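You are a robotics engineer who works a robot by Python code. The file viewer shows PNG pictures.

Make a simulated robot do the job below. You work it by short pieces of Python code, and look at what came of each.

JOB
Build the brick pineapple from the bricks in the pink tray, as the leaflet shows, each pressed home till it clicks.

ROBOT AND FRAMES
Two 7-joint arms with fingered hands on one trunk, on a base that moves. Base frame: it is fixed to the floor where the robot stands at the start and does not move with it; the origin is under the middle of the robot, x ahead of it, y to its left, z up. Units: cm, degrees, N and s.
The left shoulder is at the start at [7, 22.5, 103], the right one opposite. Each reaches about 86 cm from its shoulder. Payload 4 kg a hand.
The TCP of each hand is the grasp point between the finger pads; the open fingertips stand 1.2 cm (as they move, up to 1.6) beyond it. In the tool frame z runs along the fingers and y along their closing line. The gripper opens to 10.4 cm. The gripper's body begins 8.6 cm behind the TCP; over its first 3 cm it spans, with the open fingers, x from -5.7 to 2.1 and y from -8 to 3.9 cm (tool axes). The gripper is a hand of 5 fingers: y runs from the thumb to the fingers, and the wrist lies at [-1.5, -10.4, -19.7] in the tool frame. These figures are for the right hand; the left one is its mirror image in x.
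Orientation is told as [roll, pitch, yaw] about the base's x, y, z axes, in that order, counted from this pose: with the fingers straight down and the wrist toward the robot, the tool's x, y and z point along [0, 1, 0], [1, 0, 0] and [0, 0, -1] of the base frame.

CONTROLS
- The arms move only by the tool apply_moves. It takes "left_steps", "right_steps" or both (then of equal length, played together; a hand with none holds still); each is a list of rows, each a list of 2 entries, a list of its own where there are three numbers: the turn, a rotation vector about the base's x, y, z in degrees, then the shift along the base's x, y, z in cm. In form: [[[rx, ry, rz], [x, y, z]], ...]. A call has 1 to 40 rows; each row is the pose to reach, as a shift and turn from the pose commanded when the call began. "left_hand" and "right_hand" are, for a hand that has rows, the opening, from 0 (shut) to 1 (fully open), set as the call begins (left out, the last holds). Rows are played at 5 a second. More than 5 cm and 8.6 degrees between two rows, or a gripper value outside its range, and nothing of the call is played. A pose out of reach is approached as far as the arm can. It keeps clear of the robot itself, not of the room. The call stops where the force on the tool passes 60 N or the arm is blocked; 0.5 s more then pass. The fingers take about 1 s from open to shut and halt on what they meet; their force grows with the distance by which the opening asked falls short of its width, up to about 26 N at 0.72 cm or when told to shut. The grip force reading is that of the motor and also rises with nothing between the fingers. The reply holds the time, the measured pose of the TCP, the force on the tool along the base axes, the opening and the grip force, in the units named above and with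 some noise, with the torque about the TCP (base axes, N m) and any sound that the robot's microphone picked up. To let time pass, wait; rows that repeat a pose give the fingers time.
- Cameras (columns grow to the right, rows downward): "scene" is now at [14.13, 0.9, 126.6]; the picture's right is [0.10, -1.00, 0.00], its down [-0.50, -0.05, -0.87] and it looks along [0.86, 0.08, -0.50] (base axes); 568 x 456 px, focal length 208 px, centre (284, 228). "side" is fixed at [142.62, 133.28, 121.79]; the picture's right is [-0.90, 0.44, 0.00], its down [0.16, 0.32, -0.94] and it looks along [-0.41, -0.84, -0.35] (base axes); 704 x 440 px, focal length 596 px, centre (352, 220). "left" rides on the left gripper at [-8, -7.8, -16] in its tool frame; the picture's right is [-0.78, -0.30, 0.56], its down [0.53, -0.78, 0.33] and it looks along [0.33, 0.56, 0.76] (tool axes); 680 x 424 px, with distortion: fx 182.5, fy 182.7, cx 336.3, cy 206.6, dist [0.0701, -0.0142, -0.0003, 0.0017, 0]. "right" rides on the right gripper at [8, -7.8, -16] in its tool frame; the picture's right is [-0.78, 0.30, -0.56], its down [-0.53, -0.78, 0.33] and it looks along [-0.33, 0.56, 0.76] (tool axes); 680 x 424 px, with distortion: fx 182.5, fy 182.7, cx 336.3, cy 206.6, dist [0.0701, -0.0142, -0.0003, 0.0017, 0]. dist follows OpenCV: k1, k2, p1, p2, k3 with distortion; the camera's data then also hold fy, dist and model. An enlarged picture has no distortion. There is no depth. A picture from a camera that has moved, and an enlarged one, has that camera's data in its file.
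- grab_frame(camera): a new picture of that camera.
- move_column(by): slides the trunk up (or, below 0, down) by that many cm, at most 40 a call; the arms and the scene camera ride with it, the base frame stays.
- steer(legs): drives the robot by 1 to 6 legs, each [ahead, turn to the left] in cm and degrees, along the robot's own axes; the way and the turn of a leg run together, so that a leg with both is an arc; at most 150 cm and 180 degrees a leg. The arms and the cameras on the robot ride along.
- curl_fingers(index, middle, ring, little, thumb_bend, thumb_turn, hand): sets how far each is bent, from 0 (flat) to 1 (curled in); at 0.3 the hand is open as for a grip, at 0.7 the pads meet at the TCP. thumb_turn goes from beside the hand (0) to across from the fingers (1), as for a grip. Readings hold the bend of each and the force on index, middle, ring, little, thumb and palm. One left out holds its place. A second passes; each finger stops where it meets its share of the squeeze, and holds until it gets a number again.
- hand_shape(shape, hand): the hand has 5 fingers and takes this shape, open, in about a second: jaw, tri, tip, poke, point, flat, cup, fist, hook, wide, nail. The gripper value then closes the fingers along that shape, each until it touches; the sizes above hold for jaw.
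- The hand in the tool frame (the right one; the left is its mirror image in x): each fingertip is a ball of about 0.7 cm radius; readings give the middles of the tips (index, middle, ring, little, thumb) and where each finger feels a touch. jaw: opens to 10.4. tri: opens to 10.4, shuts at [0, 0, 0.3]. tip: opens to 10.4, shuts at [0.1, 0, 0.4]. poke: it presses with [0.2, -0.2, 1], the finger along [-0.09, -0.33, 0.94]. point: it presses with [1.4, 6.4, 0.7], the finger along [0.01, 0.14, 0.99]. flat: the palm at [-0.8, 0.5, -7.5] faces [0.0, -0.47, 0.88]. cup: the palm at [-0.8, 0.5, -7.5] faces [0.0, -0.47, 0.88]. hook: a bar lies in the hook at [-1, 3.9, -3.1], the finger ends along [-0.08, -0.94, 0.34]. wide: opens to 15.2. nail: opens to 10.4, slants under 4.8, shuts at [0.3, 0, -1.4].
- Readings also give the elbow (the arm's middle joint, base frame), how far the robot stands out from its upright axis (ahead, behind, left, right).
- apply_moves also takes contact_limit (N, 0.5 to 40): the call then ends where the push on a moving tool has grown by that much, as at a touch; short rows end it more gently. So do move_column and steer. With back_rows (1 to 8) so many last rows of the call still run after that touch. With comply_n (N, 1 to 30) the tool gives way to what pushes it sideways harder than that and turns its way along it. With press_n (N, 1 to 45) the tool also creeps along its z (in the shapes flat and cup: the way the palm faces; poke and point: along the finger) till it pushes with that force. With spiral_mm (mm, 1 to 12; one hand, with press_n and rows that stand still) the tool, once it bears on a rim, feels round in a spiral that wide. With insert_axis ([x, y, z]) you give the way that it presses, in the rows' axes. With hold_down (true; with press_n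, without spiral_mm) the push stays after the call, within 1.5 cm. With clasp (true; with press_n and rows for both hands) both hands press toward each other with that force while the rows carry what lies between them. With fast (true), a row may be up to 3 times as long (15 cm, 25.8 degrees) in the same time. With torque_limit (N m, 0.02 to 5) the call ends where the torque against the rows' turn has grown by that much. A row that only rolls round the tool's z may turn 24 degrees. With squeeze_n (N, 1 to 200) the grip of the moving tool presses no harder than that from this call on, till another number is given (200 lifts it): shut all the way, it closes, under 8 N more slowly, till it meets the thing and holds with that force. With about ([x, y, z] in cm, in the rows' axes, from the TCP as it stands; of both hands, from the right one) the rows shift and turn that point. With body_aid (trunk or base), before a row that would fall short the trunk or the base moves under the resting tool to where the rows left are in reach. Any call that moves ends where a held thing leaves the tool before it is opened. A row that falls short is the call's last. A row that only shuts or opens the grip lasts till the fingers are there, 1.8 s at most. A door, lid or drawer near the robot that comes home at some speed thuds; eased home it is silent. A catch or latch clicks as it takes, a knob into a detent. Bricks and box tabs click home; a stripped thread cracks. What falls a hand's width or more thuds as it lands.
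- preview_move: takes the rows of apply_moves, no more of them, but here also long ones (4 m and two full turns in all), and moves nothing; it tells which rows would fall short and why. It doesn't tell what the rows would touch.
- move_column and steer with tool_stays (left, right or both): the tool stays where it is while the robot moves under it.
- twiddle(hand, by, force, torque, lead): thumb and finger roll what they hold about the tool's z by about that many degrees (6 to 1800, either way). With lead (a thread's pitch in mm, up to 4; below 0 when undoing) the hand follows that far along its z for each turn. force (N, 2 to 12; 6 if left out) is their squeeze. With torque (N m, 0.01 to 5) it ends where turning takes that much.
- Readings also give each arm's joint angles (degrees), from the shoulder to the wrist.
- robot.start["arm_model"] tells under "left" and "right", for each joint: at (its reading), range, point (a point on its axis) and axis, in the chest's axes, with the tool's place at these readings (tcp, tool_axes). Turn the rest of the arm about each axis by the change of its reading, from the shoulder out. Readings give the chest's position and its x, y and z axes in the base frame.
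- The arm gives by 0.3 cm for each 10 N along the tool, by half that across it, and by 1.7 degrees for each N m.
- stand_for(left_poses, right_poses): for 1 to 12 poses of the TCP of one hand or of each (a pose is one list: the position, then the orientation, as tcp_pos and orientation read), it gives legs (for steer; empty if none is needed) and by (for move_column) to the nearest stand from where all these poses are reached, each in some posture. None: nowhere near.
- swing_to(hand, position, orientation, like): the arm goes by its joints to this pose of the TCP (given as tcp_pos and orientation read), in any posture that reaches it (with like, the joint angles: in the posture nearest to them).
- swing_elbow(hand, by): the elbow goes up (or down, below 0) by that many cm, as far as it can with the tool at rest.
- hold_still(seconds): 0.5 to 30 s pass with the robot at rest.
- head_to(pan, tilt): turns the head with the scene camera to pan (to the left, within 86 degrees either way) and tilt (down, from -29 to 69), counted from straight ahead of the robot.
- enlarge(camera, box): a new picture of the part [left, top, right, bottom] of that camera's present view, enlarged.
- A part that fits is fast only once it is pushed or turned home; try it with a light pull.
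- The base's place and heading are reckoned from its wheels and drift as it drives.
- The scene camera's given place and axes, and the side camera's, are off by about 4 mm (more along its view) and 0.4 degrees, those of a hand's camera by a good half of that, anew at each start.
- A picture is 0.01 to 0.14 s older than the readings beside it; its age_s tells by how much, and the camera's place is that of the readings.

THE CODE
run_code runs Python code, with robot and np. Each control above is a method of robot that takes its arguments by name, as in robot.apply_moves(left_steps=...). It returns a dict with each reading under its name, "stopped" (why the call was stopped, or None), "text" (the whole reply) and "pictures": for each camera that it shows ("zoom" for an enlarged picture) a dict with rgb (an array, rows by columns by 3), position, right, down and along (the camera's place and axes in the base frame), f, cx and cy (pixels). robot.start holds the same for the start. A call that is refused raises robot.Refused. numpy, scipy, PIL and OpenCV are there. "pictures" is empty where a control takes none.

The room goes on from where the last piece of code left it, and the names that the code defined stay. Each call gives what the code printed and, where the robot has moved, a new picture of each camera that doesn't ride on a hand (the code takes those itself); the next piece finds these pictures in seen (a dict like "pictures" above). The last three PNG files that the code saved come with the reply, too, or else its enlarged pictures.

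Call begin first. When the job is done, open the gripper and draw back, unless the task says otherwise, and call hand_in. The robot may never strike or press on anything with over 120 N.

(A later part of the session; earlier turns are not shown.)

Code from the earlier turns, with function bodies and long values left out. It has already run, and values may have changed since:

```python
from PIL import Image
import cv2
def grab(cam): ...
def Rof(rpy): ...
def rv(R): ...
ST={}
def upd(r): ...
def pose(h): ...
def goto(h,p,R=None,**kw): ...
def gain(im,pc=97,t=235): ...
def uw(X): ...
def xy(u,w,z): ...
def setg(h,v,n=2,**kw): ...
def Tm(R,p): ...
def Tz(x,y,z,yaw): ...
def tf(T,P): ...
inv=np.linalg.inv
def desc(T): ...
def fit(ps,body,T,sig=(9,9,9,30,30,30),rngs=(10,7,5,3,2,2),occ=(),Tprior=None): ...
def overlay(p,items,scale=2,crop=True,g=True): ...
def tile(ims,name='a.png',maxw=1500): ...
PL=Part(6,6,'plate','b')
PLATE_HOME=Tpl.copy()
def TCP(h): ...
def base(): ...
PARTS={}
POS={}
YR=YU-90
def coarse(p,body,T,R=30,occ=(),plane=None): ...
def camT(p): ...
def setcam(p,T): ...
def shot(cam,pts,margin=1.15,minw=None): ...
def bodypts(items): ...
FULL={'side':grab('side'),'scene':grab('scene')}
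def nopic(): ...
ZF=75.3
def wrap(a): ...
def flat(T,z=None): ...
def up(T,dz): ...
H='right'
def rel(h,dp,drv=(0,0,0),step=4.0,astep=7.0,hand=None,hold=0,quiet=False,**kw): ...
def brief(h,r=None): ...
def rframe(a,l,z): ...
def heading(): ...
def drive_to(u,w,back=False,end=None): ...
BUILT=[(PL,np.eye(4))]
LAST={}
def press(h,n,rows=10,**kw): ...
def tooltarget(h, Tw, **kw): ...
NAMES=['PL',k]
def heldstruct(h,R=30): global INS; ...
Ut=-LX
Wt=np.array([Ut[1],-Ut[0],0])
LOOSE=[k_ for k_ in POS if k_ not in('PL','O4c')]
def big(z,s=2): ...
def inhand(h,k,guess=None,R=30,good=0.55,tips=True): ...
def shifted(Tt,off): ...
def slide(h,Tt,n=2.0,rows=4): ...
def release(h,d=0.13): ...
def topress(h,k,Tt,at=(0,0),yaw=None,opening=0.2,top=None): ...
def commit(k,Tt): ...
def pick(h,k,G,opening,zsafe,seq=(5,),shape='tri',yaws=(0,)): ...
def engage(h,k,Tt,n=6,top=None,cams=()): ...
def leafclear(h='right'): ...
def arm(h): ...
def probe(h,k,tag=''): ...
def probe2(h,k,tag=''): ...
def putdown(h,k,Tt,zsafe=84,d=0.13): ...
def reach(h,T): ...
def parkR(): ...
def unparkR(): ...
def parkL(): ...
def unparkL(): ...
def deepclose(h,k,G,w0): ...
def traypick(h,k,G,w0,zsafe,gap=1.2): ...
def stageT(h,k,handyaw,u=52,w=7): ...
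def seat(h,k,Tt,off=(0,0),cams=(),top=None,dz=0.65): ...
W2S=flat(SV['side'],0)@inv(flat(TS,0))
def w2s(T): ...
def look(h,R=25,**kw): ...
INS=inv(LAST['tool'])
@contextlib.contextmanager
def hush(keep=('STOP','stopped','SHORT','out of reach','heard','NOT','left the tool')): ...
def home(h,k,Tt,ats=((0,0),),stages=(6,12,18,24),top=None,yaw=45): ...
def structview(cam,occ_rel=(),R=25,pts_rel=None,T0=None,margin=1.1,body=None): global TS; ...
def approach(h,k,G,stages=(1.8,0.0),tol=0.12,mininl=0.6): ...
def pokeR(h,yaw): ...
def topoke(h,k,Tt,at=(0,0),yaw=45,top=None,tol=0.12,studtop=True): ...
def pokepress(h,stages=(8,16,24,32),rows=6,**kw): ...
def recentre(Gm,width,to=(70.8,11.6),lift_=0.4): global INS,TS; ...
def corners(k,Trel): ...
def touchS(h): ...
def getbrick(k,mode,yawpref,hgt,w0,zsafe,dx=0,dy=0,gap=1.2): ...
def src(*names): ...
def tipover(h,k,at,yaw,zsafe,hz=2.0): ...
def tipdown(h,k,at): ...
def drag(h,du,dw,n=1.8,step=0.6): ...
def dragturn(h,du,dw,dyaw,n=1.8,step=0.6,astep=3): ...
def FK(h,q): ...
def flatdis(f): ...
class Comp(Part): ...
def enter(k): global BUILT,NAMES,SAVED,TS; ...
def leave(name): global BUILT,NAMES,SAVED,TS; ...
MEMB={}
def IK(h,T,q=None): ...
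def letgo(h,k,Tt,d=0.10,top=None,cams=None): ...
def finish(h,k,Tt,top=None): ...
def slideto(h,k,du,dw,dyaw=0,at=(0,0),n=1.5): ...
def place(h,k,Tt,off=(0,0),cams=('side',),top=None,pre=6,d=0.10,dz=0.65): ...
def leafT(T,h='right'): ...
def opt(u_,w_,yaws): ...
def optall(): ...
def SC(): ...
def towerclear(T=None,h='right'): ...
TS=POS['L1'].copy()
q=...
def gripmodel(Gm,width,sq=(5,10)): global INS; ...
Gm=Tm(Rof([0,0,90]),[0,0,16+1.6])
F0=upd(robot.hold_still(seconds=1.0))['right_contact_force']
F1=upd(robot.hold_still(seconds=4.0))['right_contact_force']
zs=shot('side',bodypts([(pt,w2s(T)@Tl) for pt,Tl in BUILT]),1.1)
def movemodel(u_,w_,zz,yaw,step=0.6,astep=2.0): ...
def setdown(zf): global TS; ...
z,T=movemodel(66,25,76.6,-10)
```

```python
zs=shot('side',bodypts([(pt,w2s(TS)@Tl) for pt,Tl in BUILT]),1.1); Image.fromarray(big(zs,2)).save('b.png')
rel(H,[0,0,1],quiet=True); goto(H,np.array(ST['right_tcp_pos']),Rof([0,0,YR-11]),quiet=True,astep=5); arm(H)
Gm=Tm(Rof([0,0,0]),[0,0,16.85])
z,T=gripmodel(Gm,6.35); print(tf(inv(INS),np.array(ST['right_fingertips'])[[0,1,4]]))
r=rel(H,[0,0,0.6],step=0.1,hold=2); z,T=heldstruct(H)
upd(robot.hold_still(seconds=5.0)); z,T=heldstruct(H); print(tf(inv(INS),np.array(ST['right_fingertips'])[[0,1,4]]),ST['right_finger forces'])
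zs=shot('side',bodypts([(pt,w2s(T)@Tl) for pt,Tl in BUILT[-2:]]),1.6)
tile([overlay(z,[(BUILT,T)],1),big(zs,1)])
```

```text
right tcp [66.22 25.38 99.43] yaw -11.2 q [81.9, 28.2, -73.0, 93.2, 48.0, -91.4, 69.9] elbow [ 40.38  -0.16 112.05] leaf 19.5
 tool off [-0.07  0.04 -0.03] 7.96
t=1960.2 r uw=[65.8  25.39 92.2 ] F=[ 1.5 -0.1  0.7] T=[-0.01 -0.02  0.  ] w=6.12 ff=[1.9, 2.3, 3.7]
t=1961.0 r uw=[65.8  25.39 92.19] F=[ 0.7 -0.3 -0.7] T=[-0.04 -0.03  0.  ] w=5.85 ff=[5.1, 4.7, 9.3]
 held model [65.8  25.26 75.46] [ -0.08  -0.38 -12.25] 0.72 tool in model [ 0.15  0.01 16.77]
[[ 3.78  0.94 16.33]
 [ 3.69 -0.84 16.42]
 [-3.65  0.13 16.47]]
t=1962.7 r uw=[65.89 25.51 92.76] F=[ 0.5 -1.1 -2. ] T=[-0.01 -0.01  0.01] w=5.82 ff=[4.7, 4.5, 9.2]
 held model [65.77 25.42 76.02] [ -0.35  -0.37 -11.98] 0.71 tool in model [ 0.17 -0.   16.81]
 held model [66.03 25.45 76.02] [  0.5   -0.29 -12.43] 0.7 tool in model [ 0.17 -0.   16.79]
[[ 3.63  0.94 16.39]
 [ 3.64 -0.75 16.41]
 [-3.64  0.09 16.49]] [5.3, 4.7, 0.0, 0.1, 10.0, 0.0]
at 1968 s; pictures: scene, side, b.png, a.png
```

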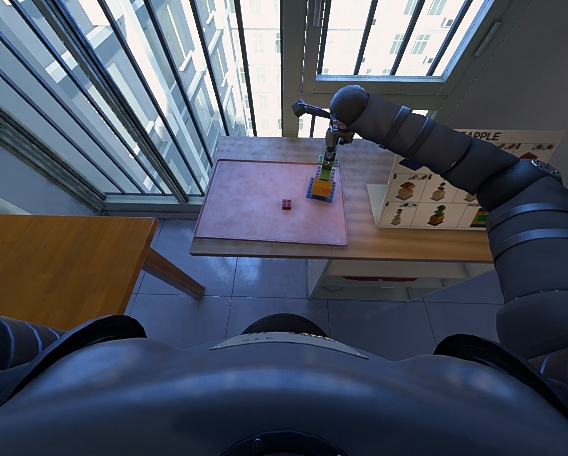

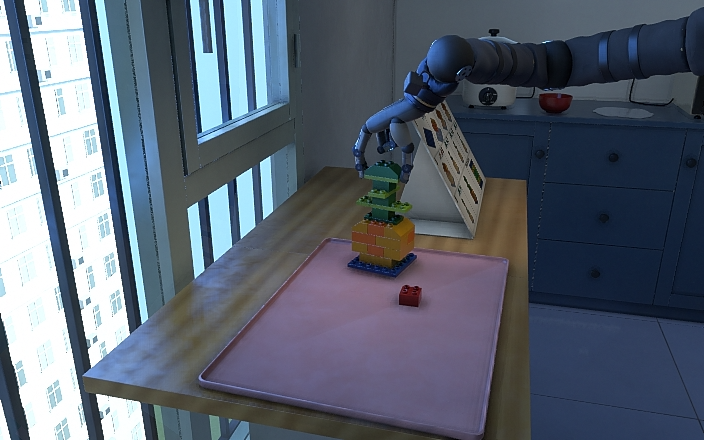

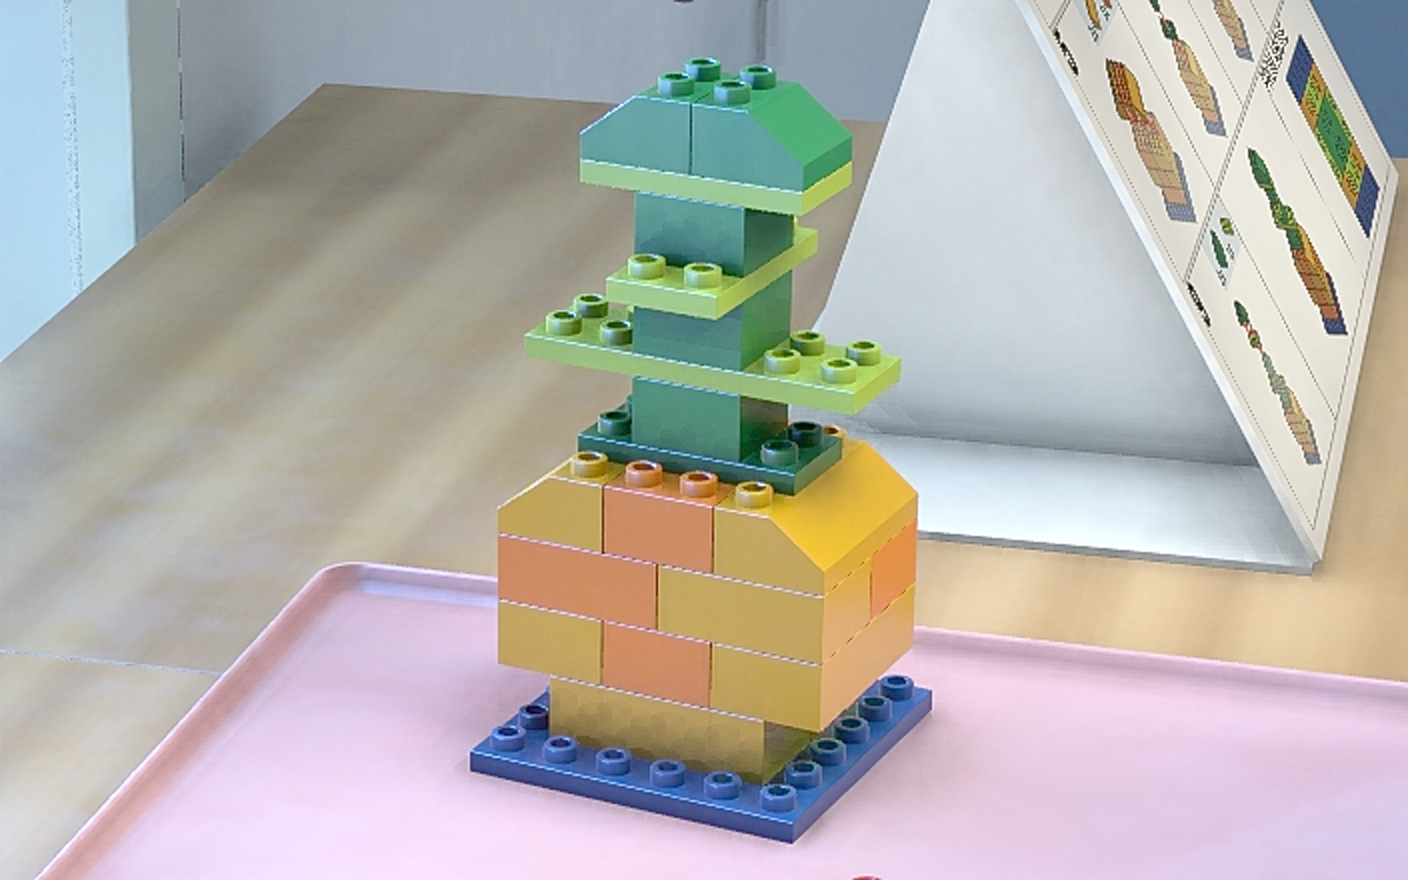

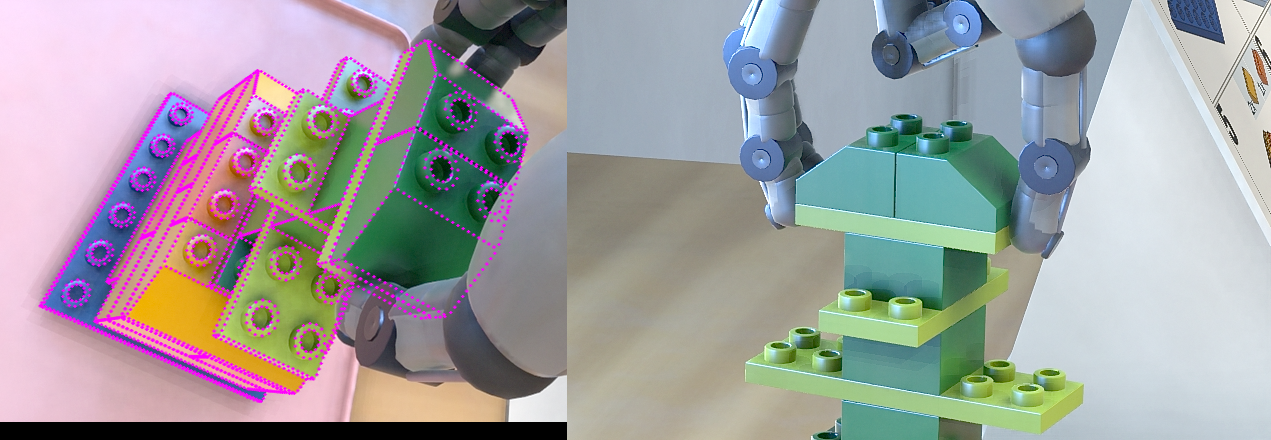

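```python
z,T=movemodel(66,25.5,77.7,-12)
z,T=movemodel(62,37,77.7,-5)
z,T=movemodel(51,39.5,77.7,0); arm(H)
r1=robot.grab_frame(camera='right'); Image.fromarray(big(r1['pictures']['right'],2)).save('a.png')
Image.fromarray(big(robot.enlarge(camera='side',box=[300,20,520,260])['pictures']['zoom'],1)).save('b.png')
```

```text
t=1969.5 r uw=[65.83 25.58 94.35] F=[-0.3  0.  -1.7] T=[-0.02  0.01 -0.01] w=5.68 ff=[5.3, 4.4, 9.7]
 held model [65.75 25.59 77.64] [ -0.12  -0.36 -11.58] 0.7 tool in model [ 0.17  0.01 16.8 ]
t=1976.5 r uw=[62.05 37.3  94.72] F=[-1.1  0.1 -2.3] T=[-0.01 -0.02  0.02] w=5.65 ff=[5.1, 3.9, 9.1]
 held model [62.2  37.15 77.99] [ 0.51 -0.32 -5.14] 0.72 tool in model [ 0.16  0.   16.81]
t=1982.2 r uw=[51.02 39.56 94.34] F=[-0.6  0.4 -2.9] T=[-0.01  0.01  0.  ] w=5.62 ff=[4.7, 4.2, 8.9]
 held model [51.11 39.48 77.69] [ 0.67 -0.08  0.34] 0.73 tool in model [ 0.16  0.05 16.84]
right tcp [51.02 39.56 94.34] yaw 0.5 q [79.3, 27.2, -68.8, 49.8, 58.5, -61.9, 22.2] elbow [ 41.    -0.43 111.67] leaf 10.9
at 1982 s; pictures: scene, side, a.png, b.png
```

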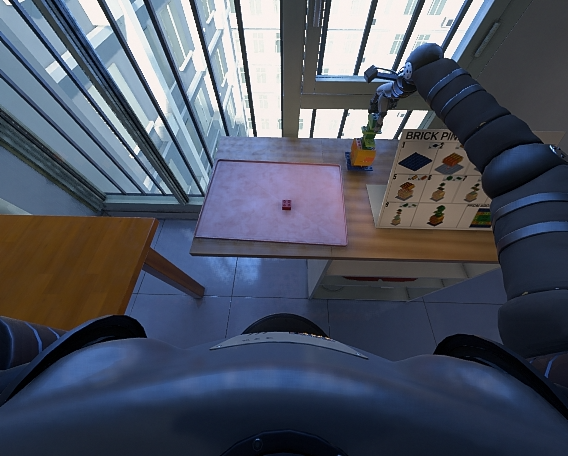

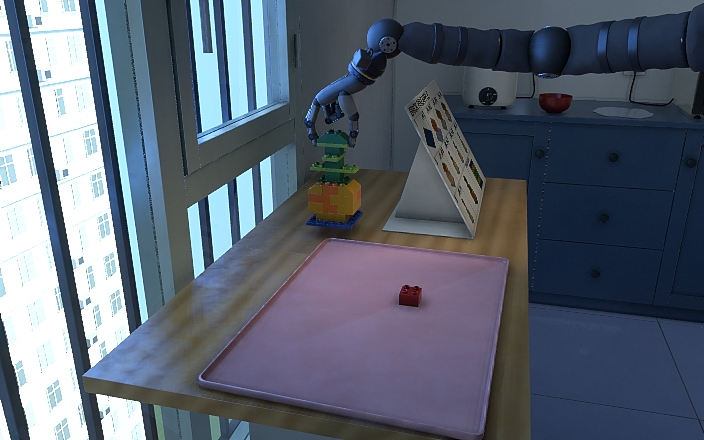

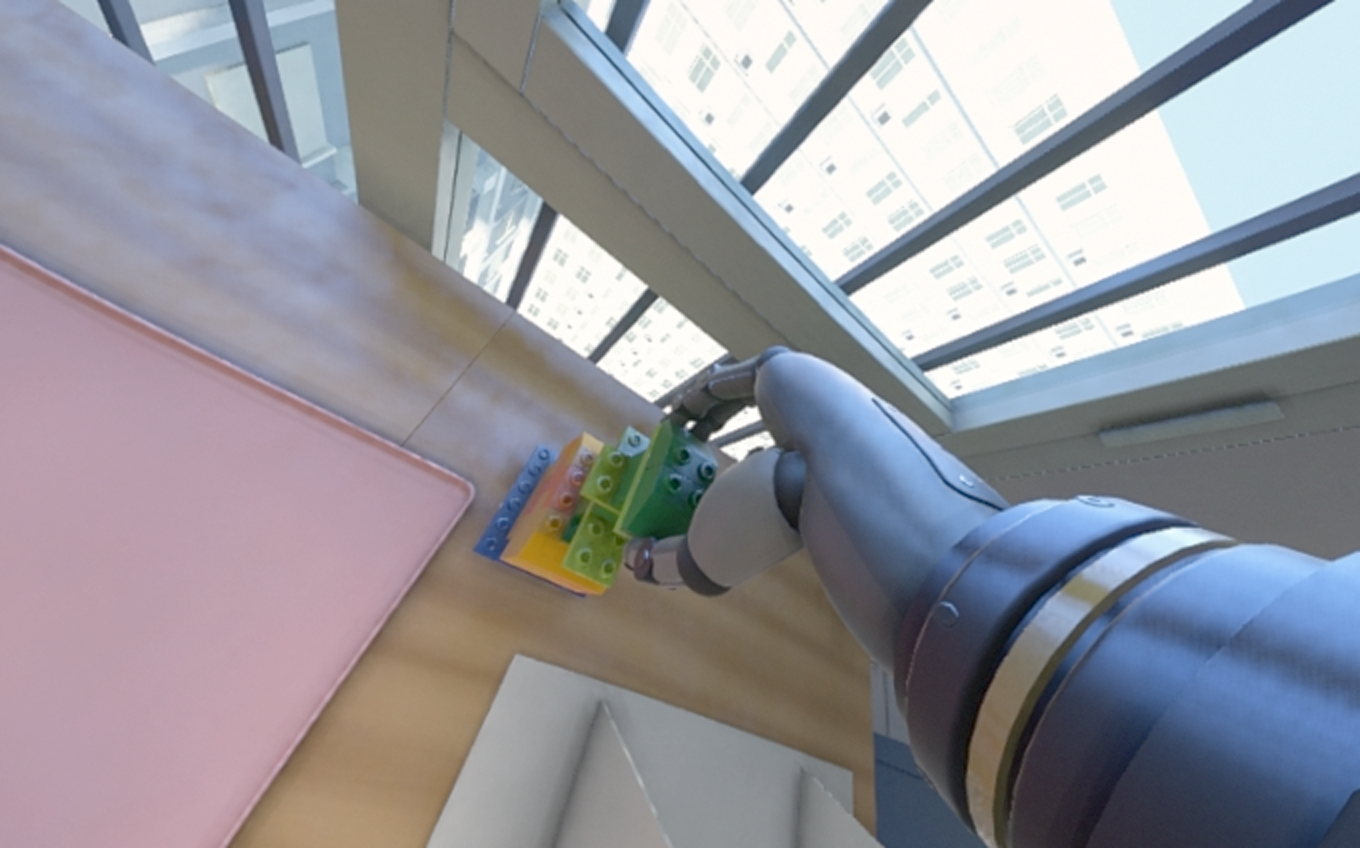

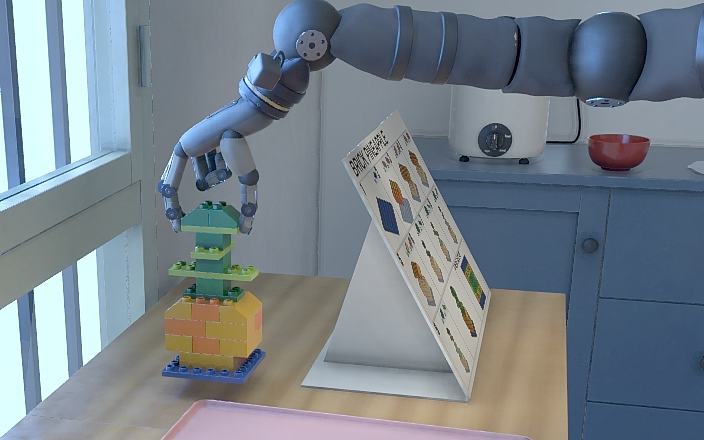

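```python
z,T=movemodel(39,39.5,77.2,0); arm(H)
a1=big(robot.enlarge(camera='side',box=[300,20,520,260])['pictures']['zoom'],1)
setdown(75.2); arm(H)
a2=big(robot.enlarge(camera='side',box=[300,20,520,260])['pictures']['zoom'],1)
tile([a1,a2])
```

```text
t=1988.3 r uw=[39.16 39.65 94.22] F=[-0.1  0.3 -1.1] T=[0.01 0.03 0.  ] w=5.6 ff=[4.6, 4.3, 9.0]
 held model [39.1  39.52 77.4 ] [ 0.62 -0.09 -0.39] 0.76 tool in model [ 0.17  0.02 16.86]
right tcp [39.16 39.65 94.22] yaw 0.1 q [79.1, 32.2, -63.1, 38.2, 64.5, -59.0, 3.4] elbow [ 37.95  -1.78 112.05] leaf 10.7
 held model [39.1  39.52 77.39] [ 0.62 -0.08 -0.38] 0.76 tool in model [ 0.17  0.02 16.87]
t=1989.5 r uw=[38.99 39.64 92.8 ] F=[-0.3 -0.4 -1.7] T=[-0.02 -0.06 -0.01] w=5.59 ff=[4.5, 4.4, 9.0]
 held model [38.92 39.31 75.89] [ 0.03  0.5  -0.26] 0.78 tool in model [ 0.16  0.03 16.87]
t=1994.0 r uw=[39.01 39.58 91.81] F=[ 0.4  0.  -0.3] T=[-0.01 -0.05  0.01] w=5.59 ff=[4.1, 4.0, 8.3]
   | stopped in row 19 (right hand): the force on the tool changed by as much as was asked
 held model [38.86 39.46 75.17] [-0.05  0.01 -0.14] 0.78 tool in model [ 0.21  0.03 16.82]
t=1994.8 r uw=[39.01 39.6  91.85] F=[ 0.  -0.5 -0.8] T=[-0.06 -0.05  0.01] w=5.59 ff=[4.0, 3.8, 8.1]
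 bend [0.49, 0.49, 1.0, 1.0, 0.48, 1.0]
t=1996.0 r uw=[39.03 39.6  91.82] F=[-0.8  0.   0. ] T=[0.01 0.   0.01] w=8.13 ff=[0.1, 0.0, 0.0]
 tips [[0.54, 4.68, 0.44], [-1.04, 4.73, 0.37], [-2.55, -0.36, -6.67], [-3.74, -0.62, -7.0], [-0.39, -4.83, 0.27]] fingers
 look 0.83 model [38.98 39.56 75.04] [ 0.03 -0.39 90.27] tool [ 0.26  0.06 22.41]
right tcp [39.08 39.54 97.46] yaw 0.1 q [84.1, 32.1, -67.0, 37.8, 66.7, -62.2, 3.5] elbow [ 38.3   -1.31 113.62] leaf 12.6
at 1998 s; pictures: scene, side, a.png
```

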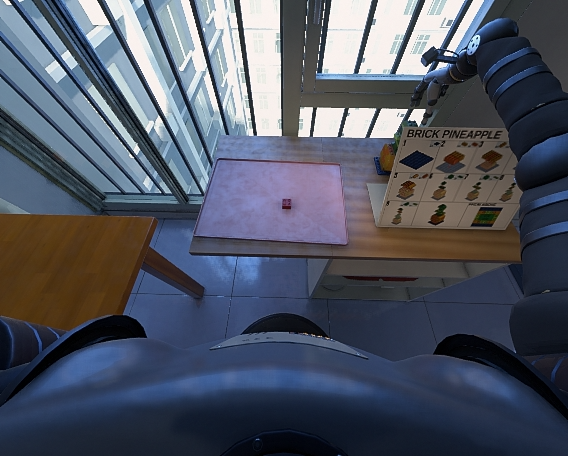

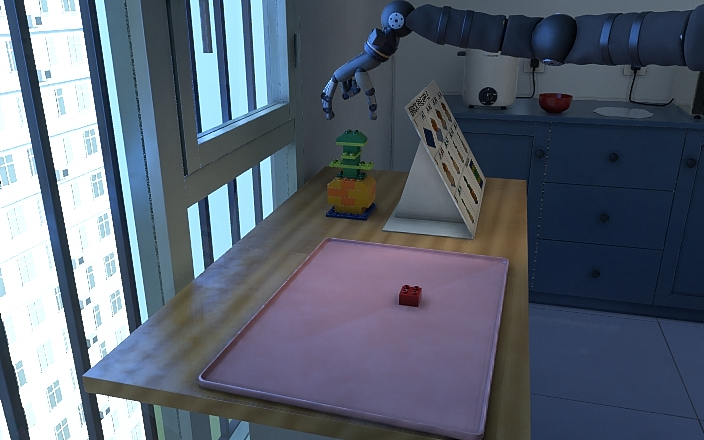

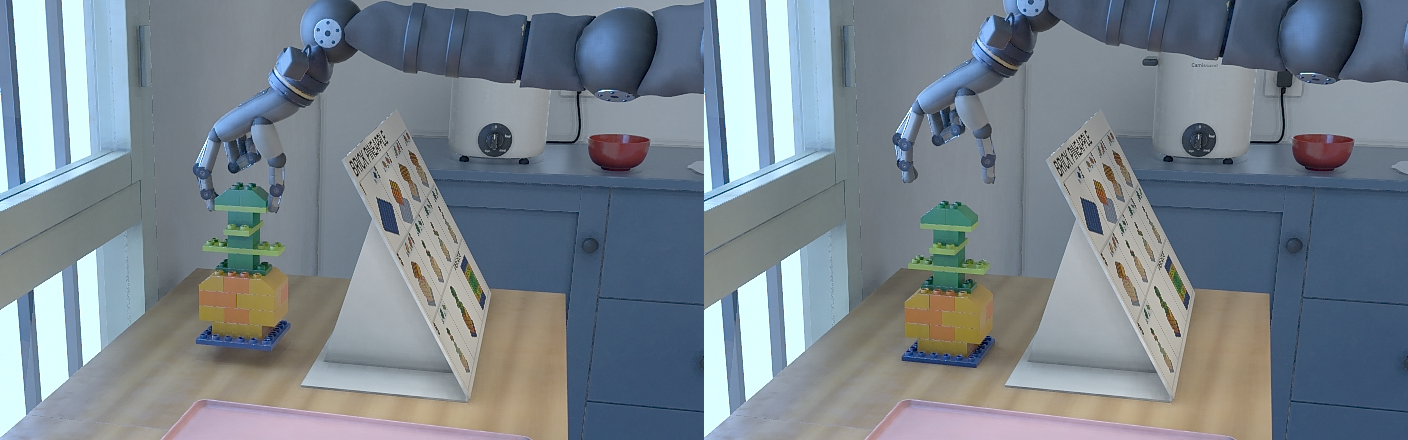

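```python
rel(H,[0,0,2],quiet=True)
r=upd(robot.move_column(by=130-ST['chest position'][2])); print(r['stopped'],ST['chest position'],uw(ST['right_tcp_pos']))
goto('right',xy(50,25,115),Rof([0,0,YR]),quiet=True); goto('right',rframe(48,-16,115),Rof([0,0,heading()+10]),quiet=True); arm('right')
goto('left',xy(122,2,115),Rof([0,0,YR+20]),quiet=True); goto('left',rframe(48,20,115),Rof([0,0,heading()-10]),quiet=True); arm('left')
print(ST['stands out'],base())
nopic()
```

```text
None [52.27, 100.39, 130.02] [ 38.98  39.57 113.35]
right tcp [ 61.18  10.22 114.57] yaw 10.3 q [76.8, 52.2, -67.0, 129.7, 58.1, -88.0, 62.2] elbow [ 29.26  -8.91 126.65] leaf 30.6
left tcp [ 97.09  10.58 114.69] yaw -9.6 q [84.4, 62.3, -75.6, 129.0, 62.9, -78.5, 57.5] elbow [127.49 -13.74 129.4 ] leaf 57.7
[55.8, 27.0, 57.6, 54.6] [ 76.78 -37.69 -89.48]
at 2008 s; pictures: scene, side
```

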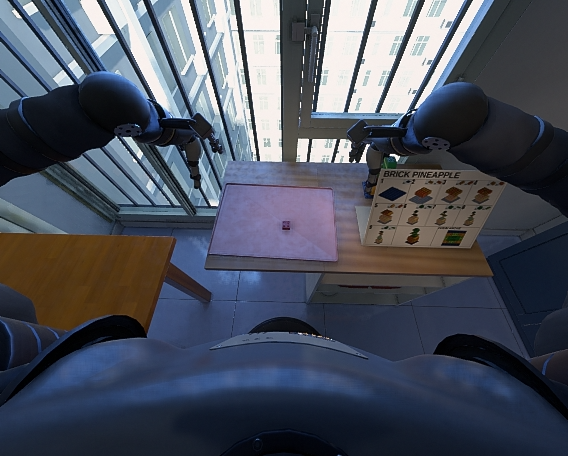

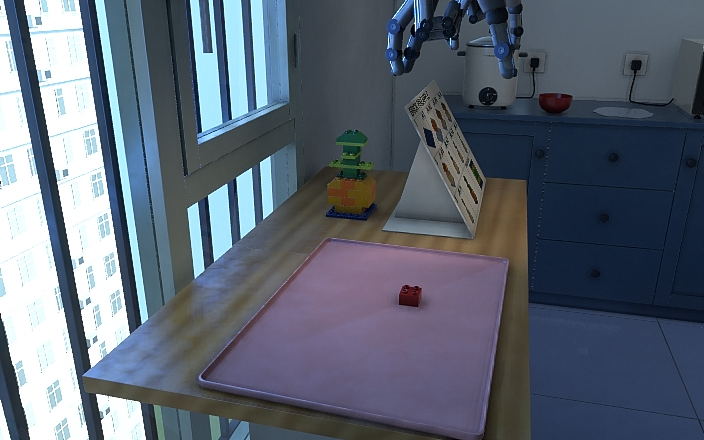

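```python
TS_before=TS.copy()
r=upd(robot.steer(legs=[[-7,0]])); print(r['stopped'],base())
assert not r['stopped']
r=drive_to(49,base()[1],back=True,end=-90); assert not r['stopped']
r=upd(robot.steer(legs=[[float(-37.7-base()[1]),0]])); print(r['stopped'],base())
FULL['scene']=grab('scene')
z=shot('scene',[xy(u_,w_,76) for u_ in (0,108) for w_ in (0,45)],1.0)
Image.fromarray(overlay(z,[(BUILT,TS),(PARTS['RED'],POS['RED'])],2,crop=False)).save('a.png')
```

```text
None [ 76.76 -44.25 -89.58]
drive None [ 48.68 -43.94   0.52]
turn None [ 48.8  -44.5  -88.58]
None [ 48.69 -37.5  -88.28]
at 2022 s; pictures: scene, side, a.png
```

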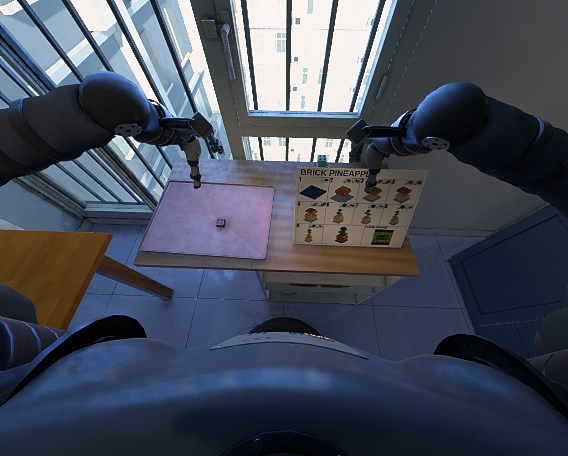

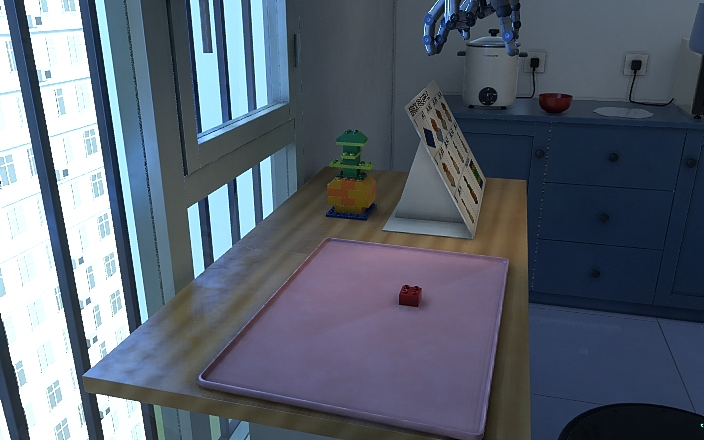

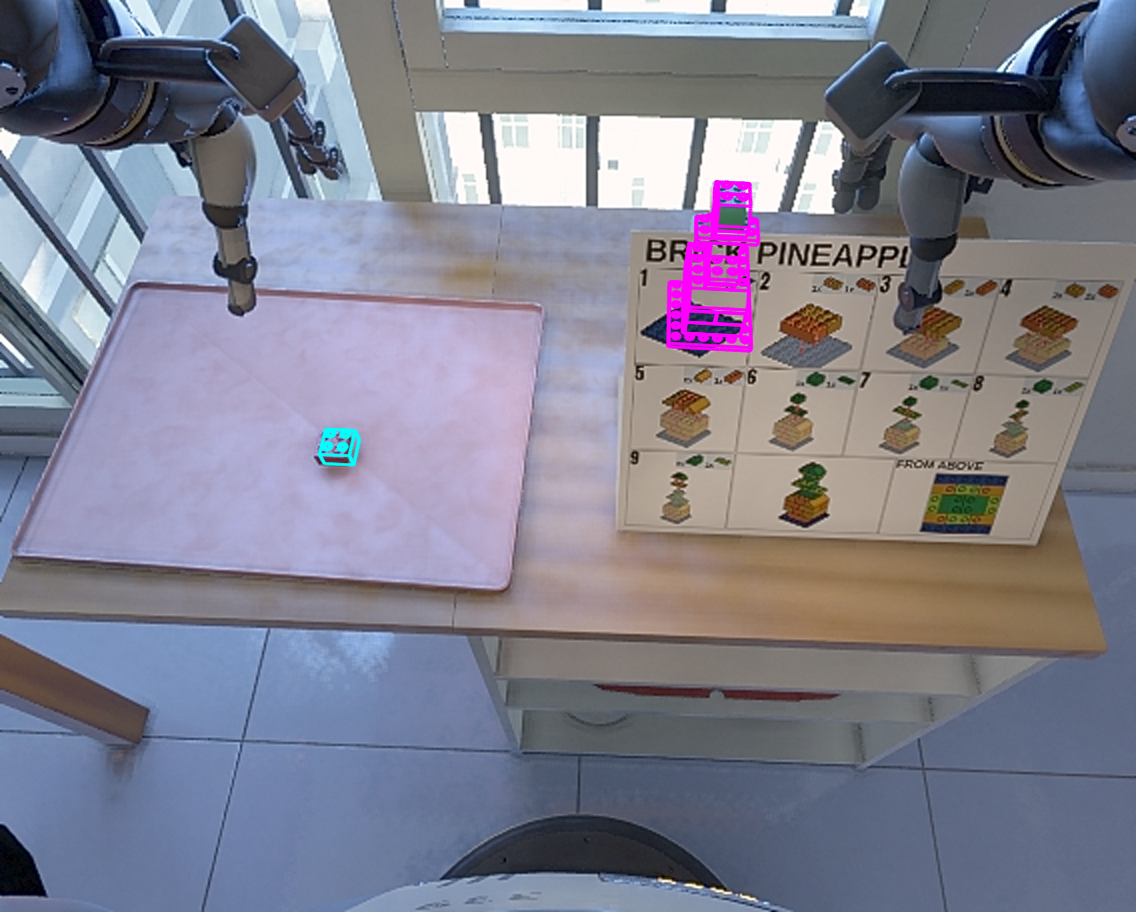

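```python
S0=dict(robot.start['pictures']['side'])
T0,sc=coarse(S0,PL,flat(PLATE_HOME,75.0),6); T0,i0=fit(S0,PL,flat(T0,75.0),sig=(3,3,.02,.1,.1,5),rngs=(3,2,2)); print('start plate',desc(T0),i0['inl'])
def sidepose(Tg):
    z=shot('side',bodypts([(pt,Tg@Tl) for pt,Tl in BUILT]),1.3)
    T,sc=coarse(z,BUILT,Tg,45,plane=None); T=flat(T,75.0); Tp=T.copy()
    T,inf=fit(z,BUILT,T,sig=(3,3,.02,.2,.2,5),rngs=(8,6,4,3,2,2),Tprior=Tp); return T,inf,z
Tg=flat(W2S@TS,75.0); Tn,inf,z=sidepose(Tg); print('now',desc(Tn),inf['inl'])
d=T0[:3,3]-Tn[:3,3]; print('shift u,w',d@Ut,d@Wt,'turn',wrap(desc(T0)[5]-desc(Tn)[5]))
goto('right',xy(38,28,115),Rof([0,0,YR]),quiet=True,step=3); goto('right',xy(39,39.5,113),Rof([0,0,YR]),quiet=True,step=3); arm(H)
r=upd(robot.move_column(by=-12)); arm(H); arm('left')
print(look(H,R=45))
tile([overlay(z,[(BUILT,Tn)],1),overlay(LAST['z'],[(BUILT,LAST['TSh'])],1)])
```

```text
start plate [69.61  0.77 75.   -0.01  0.   47.63] 0.63
now [ 85.59  16.87  74.99  -0.03   0.01 -41.93] 0.84
shift u,w -22.64587581563505 -1.4058832228671816 turn 89.56075071454575
right tcp [ 38.89  39.33 113.22] yaw -0.1 q [83.8, 13.1, -69.7, 48.9, 51.3, -69.7, 36.4] elbow [ 21.65   2.7  128.1 ] leaf 23.8
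right tcp [ 38.96  39.35 101.31] yaw -0.1 q [84.9, 13.2, -71.3, 48.8, 52.8, -69.4, 36.8] elbow [ 21.73   2.7  116.03] leaf 14.6
left tcp [ 70.33  10.04 102.67] yaw -8.5 q [84.3, 62.3, -75.4, 128.9, 63.0, -78.5, 57.4] elbow [100.33 -14.52 117.34] leaf 32.2
 look 0.79 model [39.43 39.07 75.11] [-0.   -0.46 90.5 ] tool [ 0.54 -0.51 26.31]
0.79
at 2028 s; pictures: scene, side, a.png
```

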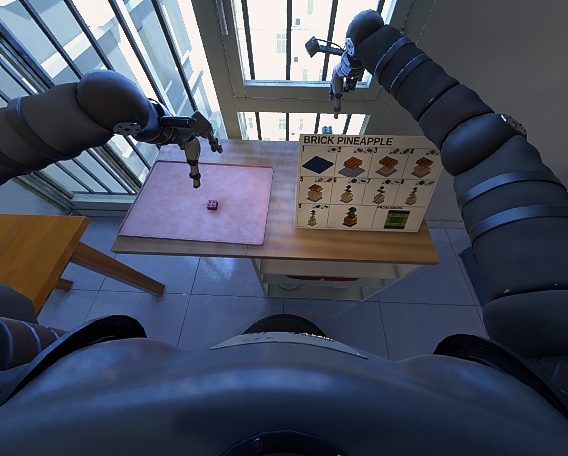

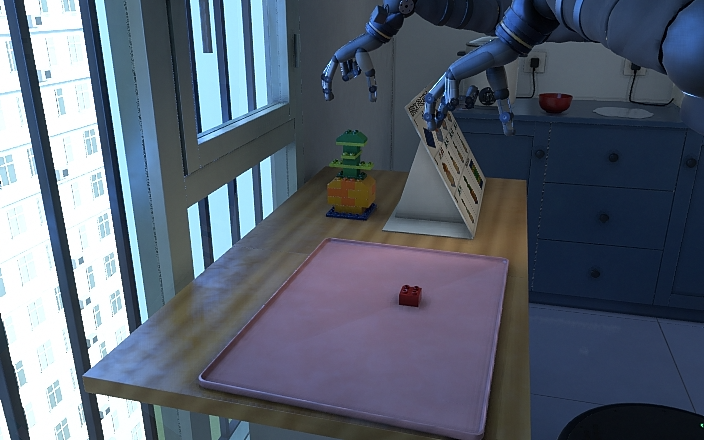

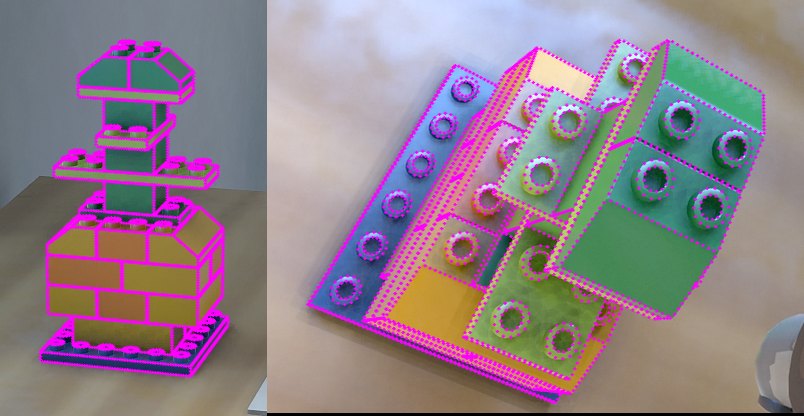

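```python
c0=uw(TS[:3,3]); tgt=c0[:2]+[d@Ut,d@Wt]; print(tgt)
z,T=gripmodel(Gm,6.35); arm(H)
r=rel(H,[0,0,0.6],step=0.1,hold=2); z,T=heldstruct(H)
z,T=movemodel(c0[0]-2,c0[1],76.8,0)
z,T=movemodel(27,38.6,76.8,0); arm(H)
z,T=movemodel(tgt[0],tgt[1],76.6,0); arm(H)
Tg=flat(T0@Tz(0,0,0,-90),76.4); zz=shot('side',bodypts([(pt,Tg@Tl) for pt,Tl in BUILT]),1.6)
Image.fromarray(overlay(zz,[(PL,T0)],2,crop=False)).save('a.png')
```

```text
[16.78 37.66]
 tool off [-0.03 -0.01 -0.05] 7.53
t=2036.3 r uw=[39.31 38.86 91.9 ] F=[-0.2  0.3 -0.2] T=[ 0.    0.   -0.02] w=5.93 ff=[2.6, 2.0, 5.0]
t=2037.2 r uw=[39.31 38.86 91.91] F=[-1.2 -0.6 -0.8] T=[ 0.02 -0.02 -0.02] w=5.9 ff=[4.8, 4.3, 9.5]
 held model [39.33 39.01 75.08] [-0.03 -0.43  0.67] 0.8 tool in model [ 0.07  0.   16.82]
right tcp [39.31 38.86 91.91] yaw 0.4 q [75.9, 13.4, -72.2, 49.7, 47.3, -61.4, 40.2] elbow [ 21.46   1.98 111.13] leaf 8.3
t=2038.9 r uw=[39.42 39.04 92.38] F=[ 0.2  0.  -1.5] T=[0.   0.01 0.  ] w=5.9 ff=[4.8, 4.3, 9.2]
 held model [39.22 39.07 75.62] [-0.8  -0.54  0.51] 0.77 tool in model [ 0.04 -0.01 16.89]
t=2040.7 r uw=[37.41 39.04 93.81] F=[-0.5  0.  -2.7] T=[ 0.01  0.01 -0.01] w=5.89 ff=[4.7, 4.2, 9.0]
 held model [37.43 38.95 77.  ] [-0.11  0.12  0.09] 0.77 tool in model [ 0.03 -0.02 16.89]
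t=2046.5 r uw=[27.   38.59 93.77] F=[ 0.1 -0.2 -1.1] T=[ 0.01  0.01 -0.02] w=5.83 ff=[4.7, 4.0, 8.8]
 held model [26.92 38.55 76.88] [-0.14  0.11  0.02] 0.8 tool in model [ 0.   -0.03 16.91]
right tcp [27.   38.59 93.77] yaw -0.1 q [75.9, 28.3, -68.8, 56.2, 55.2, -61.4, 30.0] elbow [ 13.11  -0.36 111.6 ] leaf 9.4
t=2052.1 r uw=[16.71 37.57 93.37] F=[-0.5  0.7 -2.9] T=[0.01 0.01 0.06] w=5.81 ff=[4.7, 4.0, 8.4]
 held model [16.6  37.49 76.5 ] [-0.34  0.27  0.12] 0.8 tool in model [-0.01 -0.03 16.93]
right tcp [16.71 37.57 93.37] yaw -0.1 q [74.8, 38.1, -67.0, 55.6, 62.5, -58.5, 18.6] elbow [  8.34  -3.25 111.54] leaf 8.3
at 2053 s; pictures: scene, side, a.png
```

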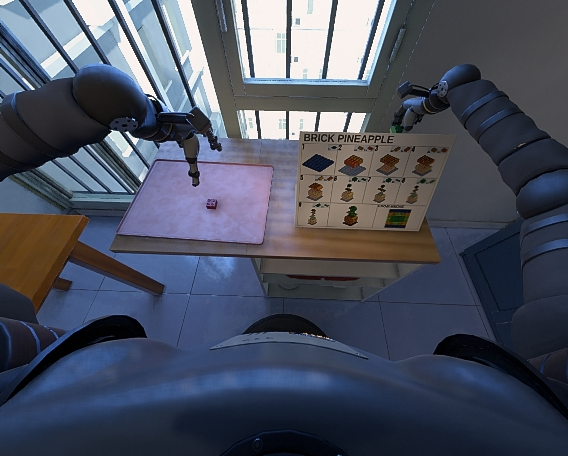

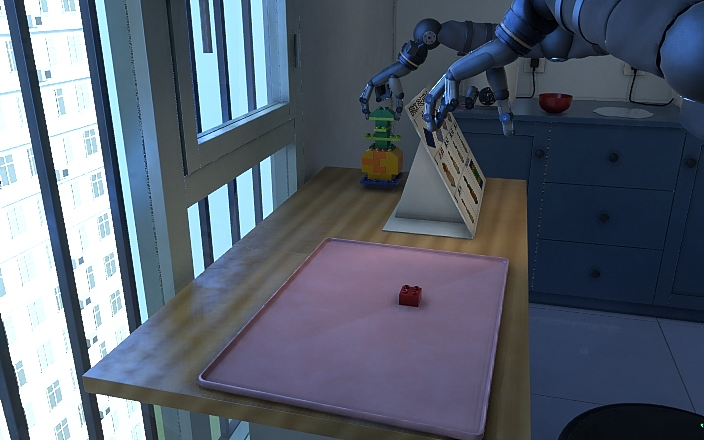

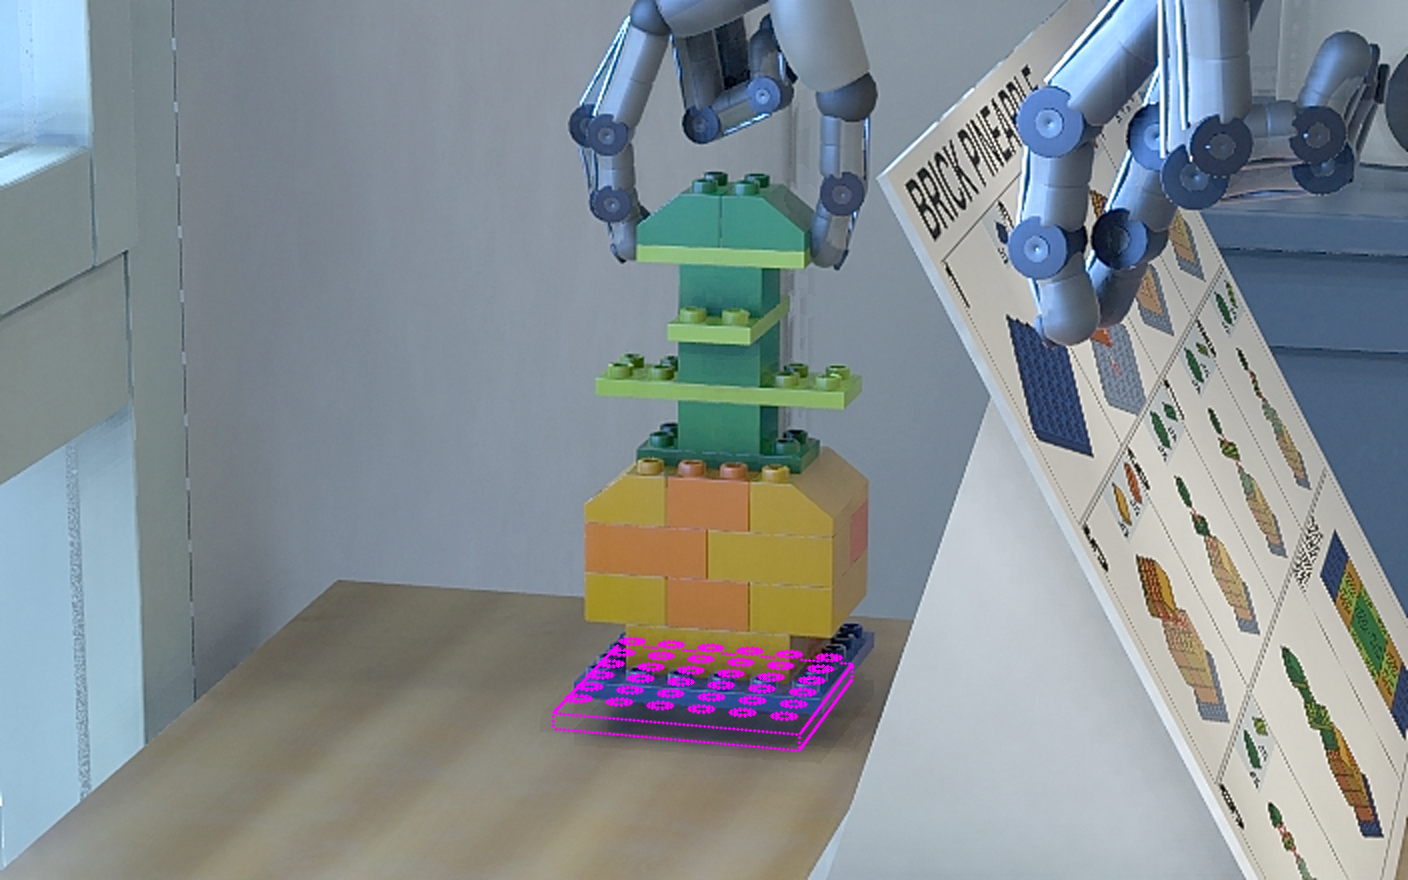

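```python
z,T=movemodel(tgt[0]-0.3,tgt[1]+0.6,76.4,0)
setdown(75.2); arm(H)
Tn,inf,zz=sidepose(flat(T0@Tz(0,0,0,-90),75.0)); dd=T0[:3,3]-Tn[:3,3]; print('left over u,w',dd@Ut,dd@Wt,desc(Tn),inf['inl'])
S1=grab('side')
cr=lambda p:cv2.resize(np.asarray(p['rgb'])[100:210,320:440],None,fx=5,fy=5,interpolation=cv2.INTER_CUBIC)
tile([gain(cr(S0),99),gain(cr(S1),99)])
```

```text
t=2054.0 r uw=[16.73 38.3  93.33] F=[-0.3 -0.6 -1.9] T=[-0.03 -0.01  0.  ] w=5.59 ff=[4.9, 3.7, 8.4]
 held model [17.   38.27 76.5 ] [1.37 0.37 1.95] 0.78 tool in model [-0.03 -0.04 16.92]
 held model [17.09 38.26 76.5 ] [1.6  0.44 1.28] 0.78 tool in model [-0.05 -0.06 16.93]
t=2055.8 r uw=[16.87 38.23 92.95] F=[ 0.2  0.5 -1.8] T=[-0.02  0.    0.01] w=5.55 ff=[5.4, 3.7, 9.1]
 held model [17.26 38.16 76.04] [ 1.06  0.27 -0.59] 0.77 tool in model [-0.02 -0.06 16.91]
t=2060.6 r uw=[16.83 38.19 91.89] F=[ 0.   0.5 -0.6] T=[0.02 0.03 0.03] w=5.54 ff=[4.6, 3.4, 8.4]
   | stopped in row 20 (right hand): the force on the tool changed by as much as was asked
 held model [16.79 38.2  75.1 ] [0.07 0.13 0.96] 0.8 tool in model [ 0.   -0.01 16.87]
t=2061.4 r uw=[16.83 38.19 91.9 ] F=[-0.7  0.  -1.8] T=[0.   0.01 0.01] w=5.54 ff=[4.7, 3.5, 8.3]
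 bend [0.48, 0.48, 1.0, 1.0, 0.49, 1.0]
t=2062.5 r uw=[16.82 38.34 91.82] F=[ 0.1 -0.5 -0.3] T=[0.01 0.   0.01] w=8.12 ff=[0.0, 0.0, 0.0]
 tips [[0.54, 4.74, 0.43], [-1.12, 4.82, 0.37], [-2.55, -0.33, -6.52], [-3.65, -0.67, -6.99], [-0.32, -4.84, 0.32]] fingers
 look 0.83 model [16.55 38.41 75.05] [-0.08 -0.41 91.25] tool [ 0.11  0.13 22.34]
right tcp [16.99 38.23 97.34] yaw 0.5 q [78.5, 37.2, -66.8, 54.6, 62.8, -61.2, 17.2] elbow [  8.82  -2.48 113.28] leaf 11.2
left over u,w -0.10149745799667273 0.050869978739517464 [ 69.64   0.88  74.99   0.01  -0.01 -41.36] 0.84
at 2064 s; pictures: scene, side, a.png
```

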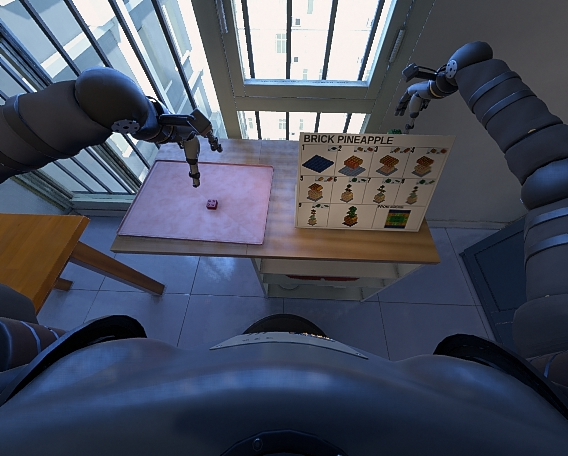

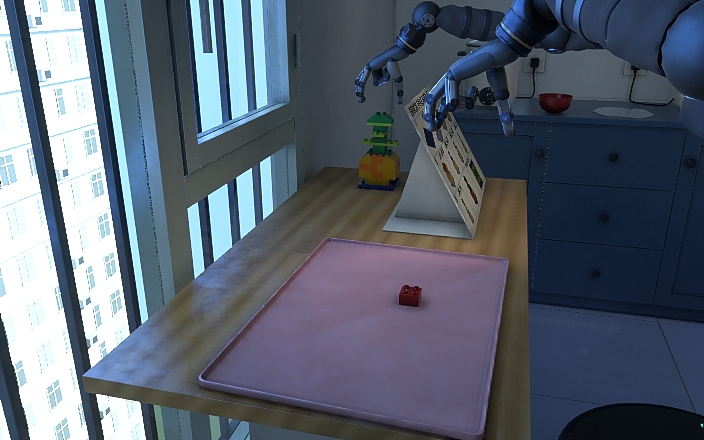

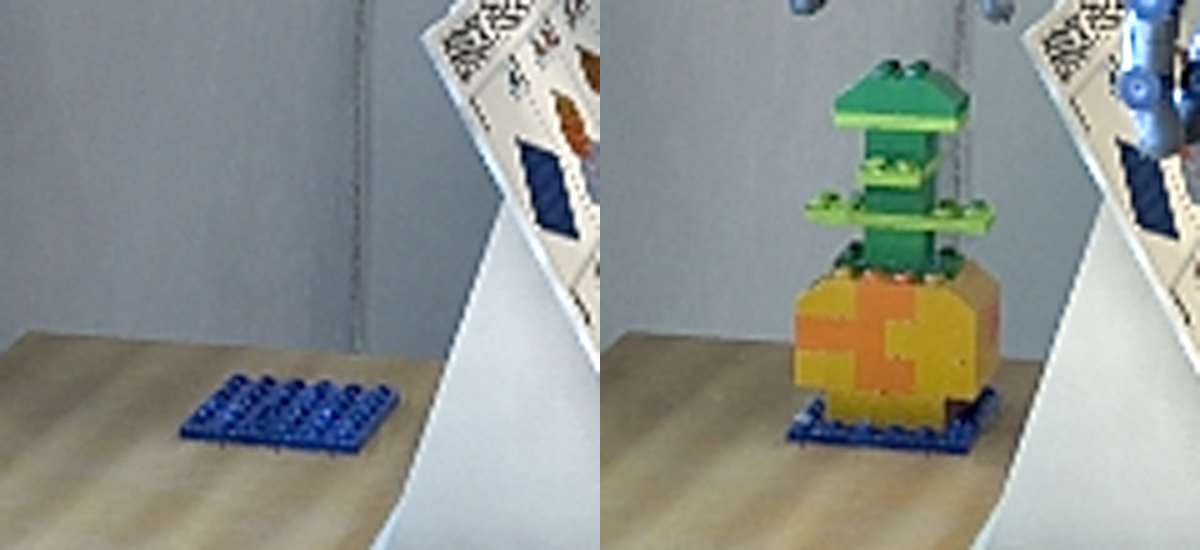

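```python
zr,T,inf,z=structview(H); zs=setcam(zz,inv(Tn)@camT(zz)); print(inf['inl'])
allp=[]
for n_,(pt,Tl) in zip(NAMES,BUILT):
    if isinstance(pt,Comp): allp+=[(m,p,Tl@Ti) for m,(p,Ti) in zip(MEMB[n_],pt.items)]
    else: allp.append((n_,pt,Tl))
for i,(n_,pt,Tl) in enumerate(allp):
    try:
        T1,i1=fit([zr,zs],pt,Tl,sig=(.1,.1,.3,1,1,1),rngs=(3,2,2),occ=[(p,t) for j,(m,p,t) in enumerate(allp) if j!=i])
        print(n_,(T1[:3,3]-Tl[:3,3]).round(2),i1['n'],i1['inl'])
    except Exception as e: print(n_,'hidden')
print(len(allp),LOOSE)
rel(H,[0,0,2],quiet=True); setg(H,1.0,n=3)
r=upd(robot.move_column(by=12)); goto('right',xy(24,24,115),Rof([0,0,YR]),quiet=True,step=3); goto('right',rframe(46,-18,115),Rof([0,0,heading()+10]),quiet=True,step=3); arm('right')
setg('left',1.0,n=3)
r=upd(robot.steer(legs=[[-12,0]])); print(r['stopped'],base())
upd(robot.hold_still(seconds=3))
Image.fromarray(big(shot('side',bodypts([(pt,Tn@Tl) for pt,Tl in BUILT]),1.15),2)).save('a.png')
S1=grab('side'); Image.fromarray(gain((np.asarray(S0['rgb'])*0.5+np.asarray(S1['rgb'])*0.5).astype(np.uint8),97)).resize((1408,880)).save('b.png')
```

```text
0.84
PL [-0.    0.   -0.01] 1032 0.88
O4c [-0.01 -0.    0.01] 24 0.92
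Y4c [-0.01 -0.    0.02] 203 0.84
O4b [0.04 0.   0.04] 122 0.84
Y4b [-0.01 -0.    0.02] 122 0.81
Y4a [-0.01 -0.01 -0.01] 298 0.72
Y3b hidden
O3a [-0.03  0.    0.05] 161 0.77
Y3a [ 0.01 -0.02  0.02] 190 0.65
O3b [ 0.    0.01 -0.01] 98 0.77
O4a [-0.01  0.02 -0.01] 259 0.86
YSb [0.02 0.   0.  ] 248 0.83
YSa [ 0.01 -0.01  0.01] 451 0.73
GP [ 0.01 -0.02 -0.02] 269 0.88
G3 [ 0.01 -0.01 -0.  ] 113 0.78
L6 [0.   0.01 0.  ] 665 0.9
G2 [ 0.01  0.   -0.  ] 115 0.94
L2 [-0.    0.02  0.01] 325 0.95
G1 [-0.01  0.    0.01] 137 0.98
L1 [-0.01 -0.   -0.  ] 251 0.98
GSa [ 0.02 -0.01 -0.03] 353 0.92
GSb [-0.01 -0.01 -0.01] 400 0.88
22 ['RED']
right tcp [ 32.51   8.9  115.02] yaw 11.5 q [77.7, 57.1, -65.6, 132.4, 61.9, -87.3, 60.7] elbow [  0.44 -10.21 126.77] leaf 29.1
None [ 48.51 -49.21 -88.78]
at 2078 s; pictures: scene, side, a.png, b.png
```

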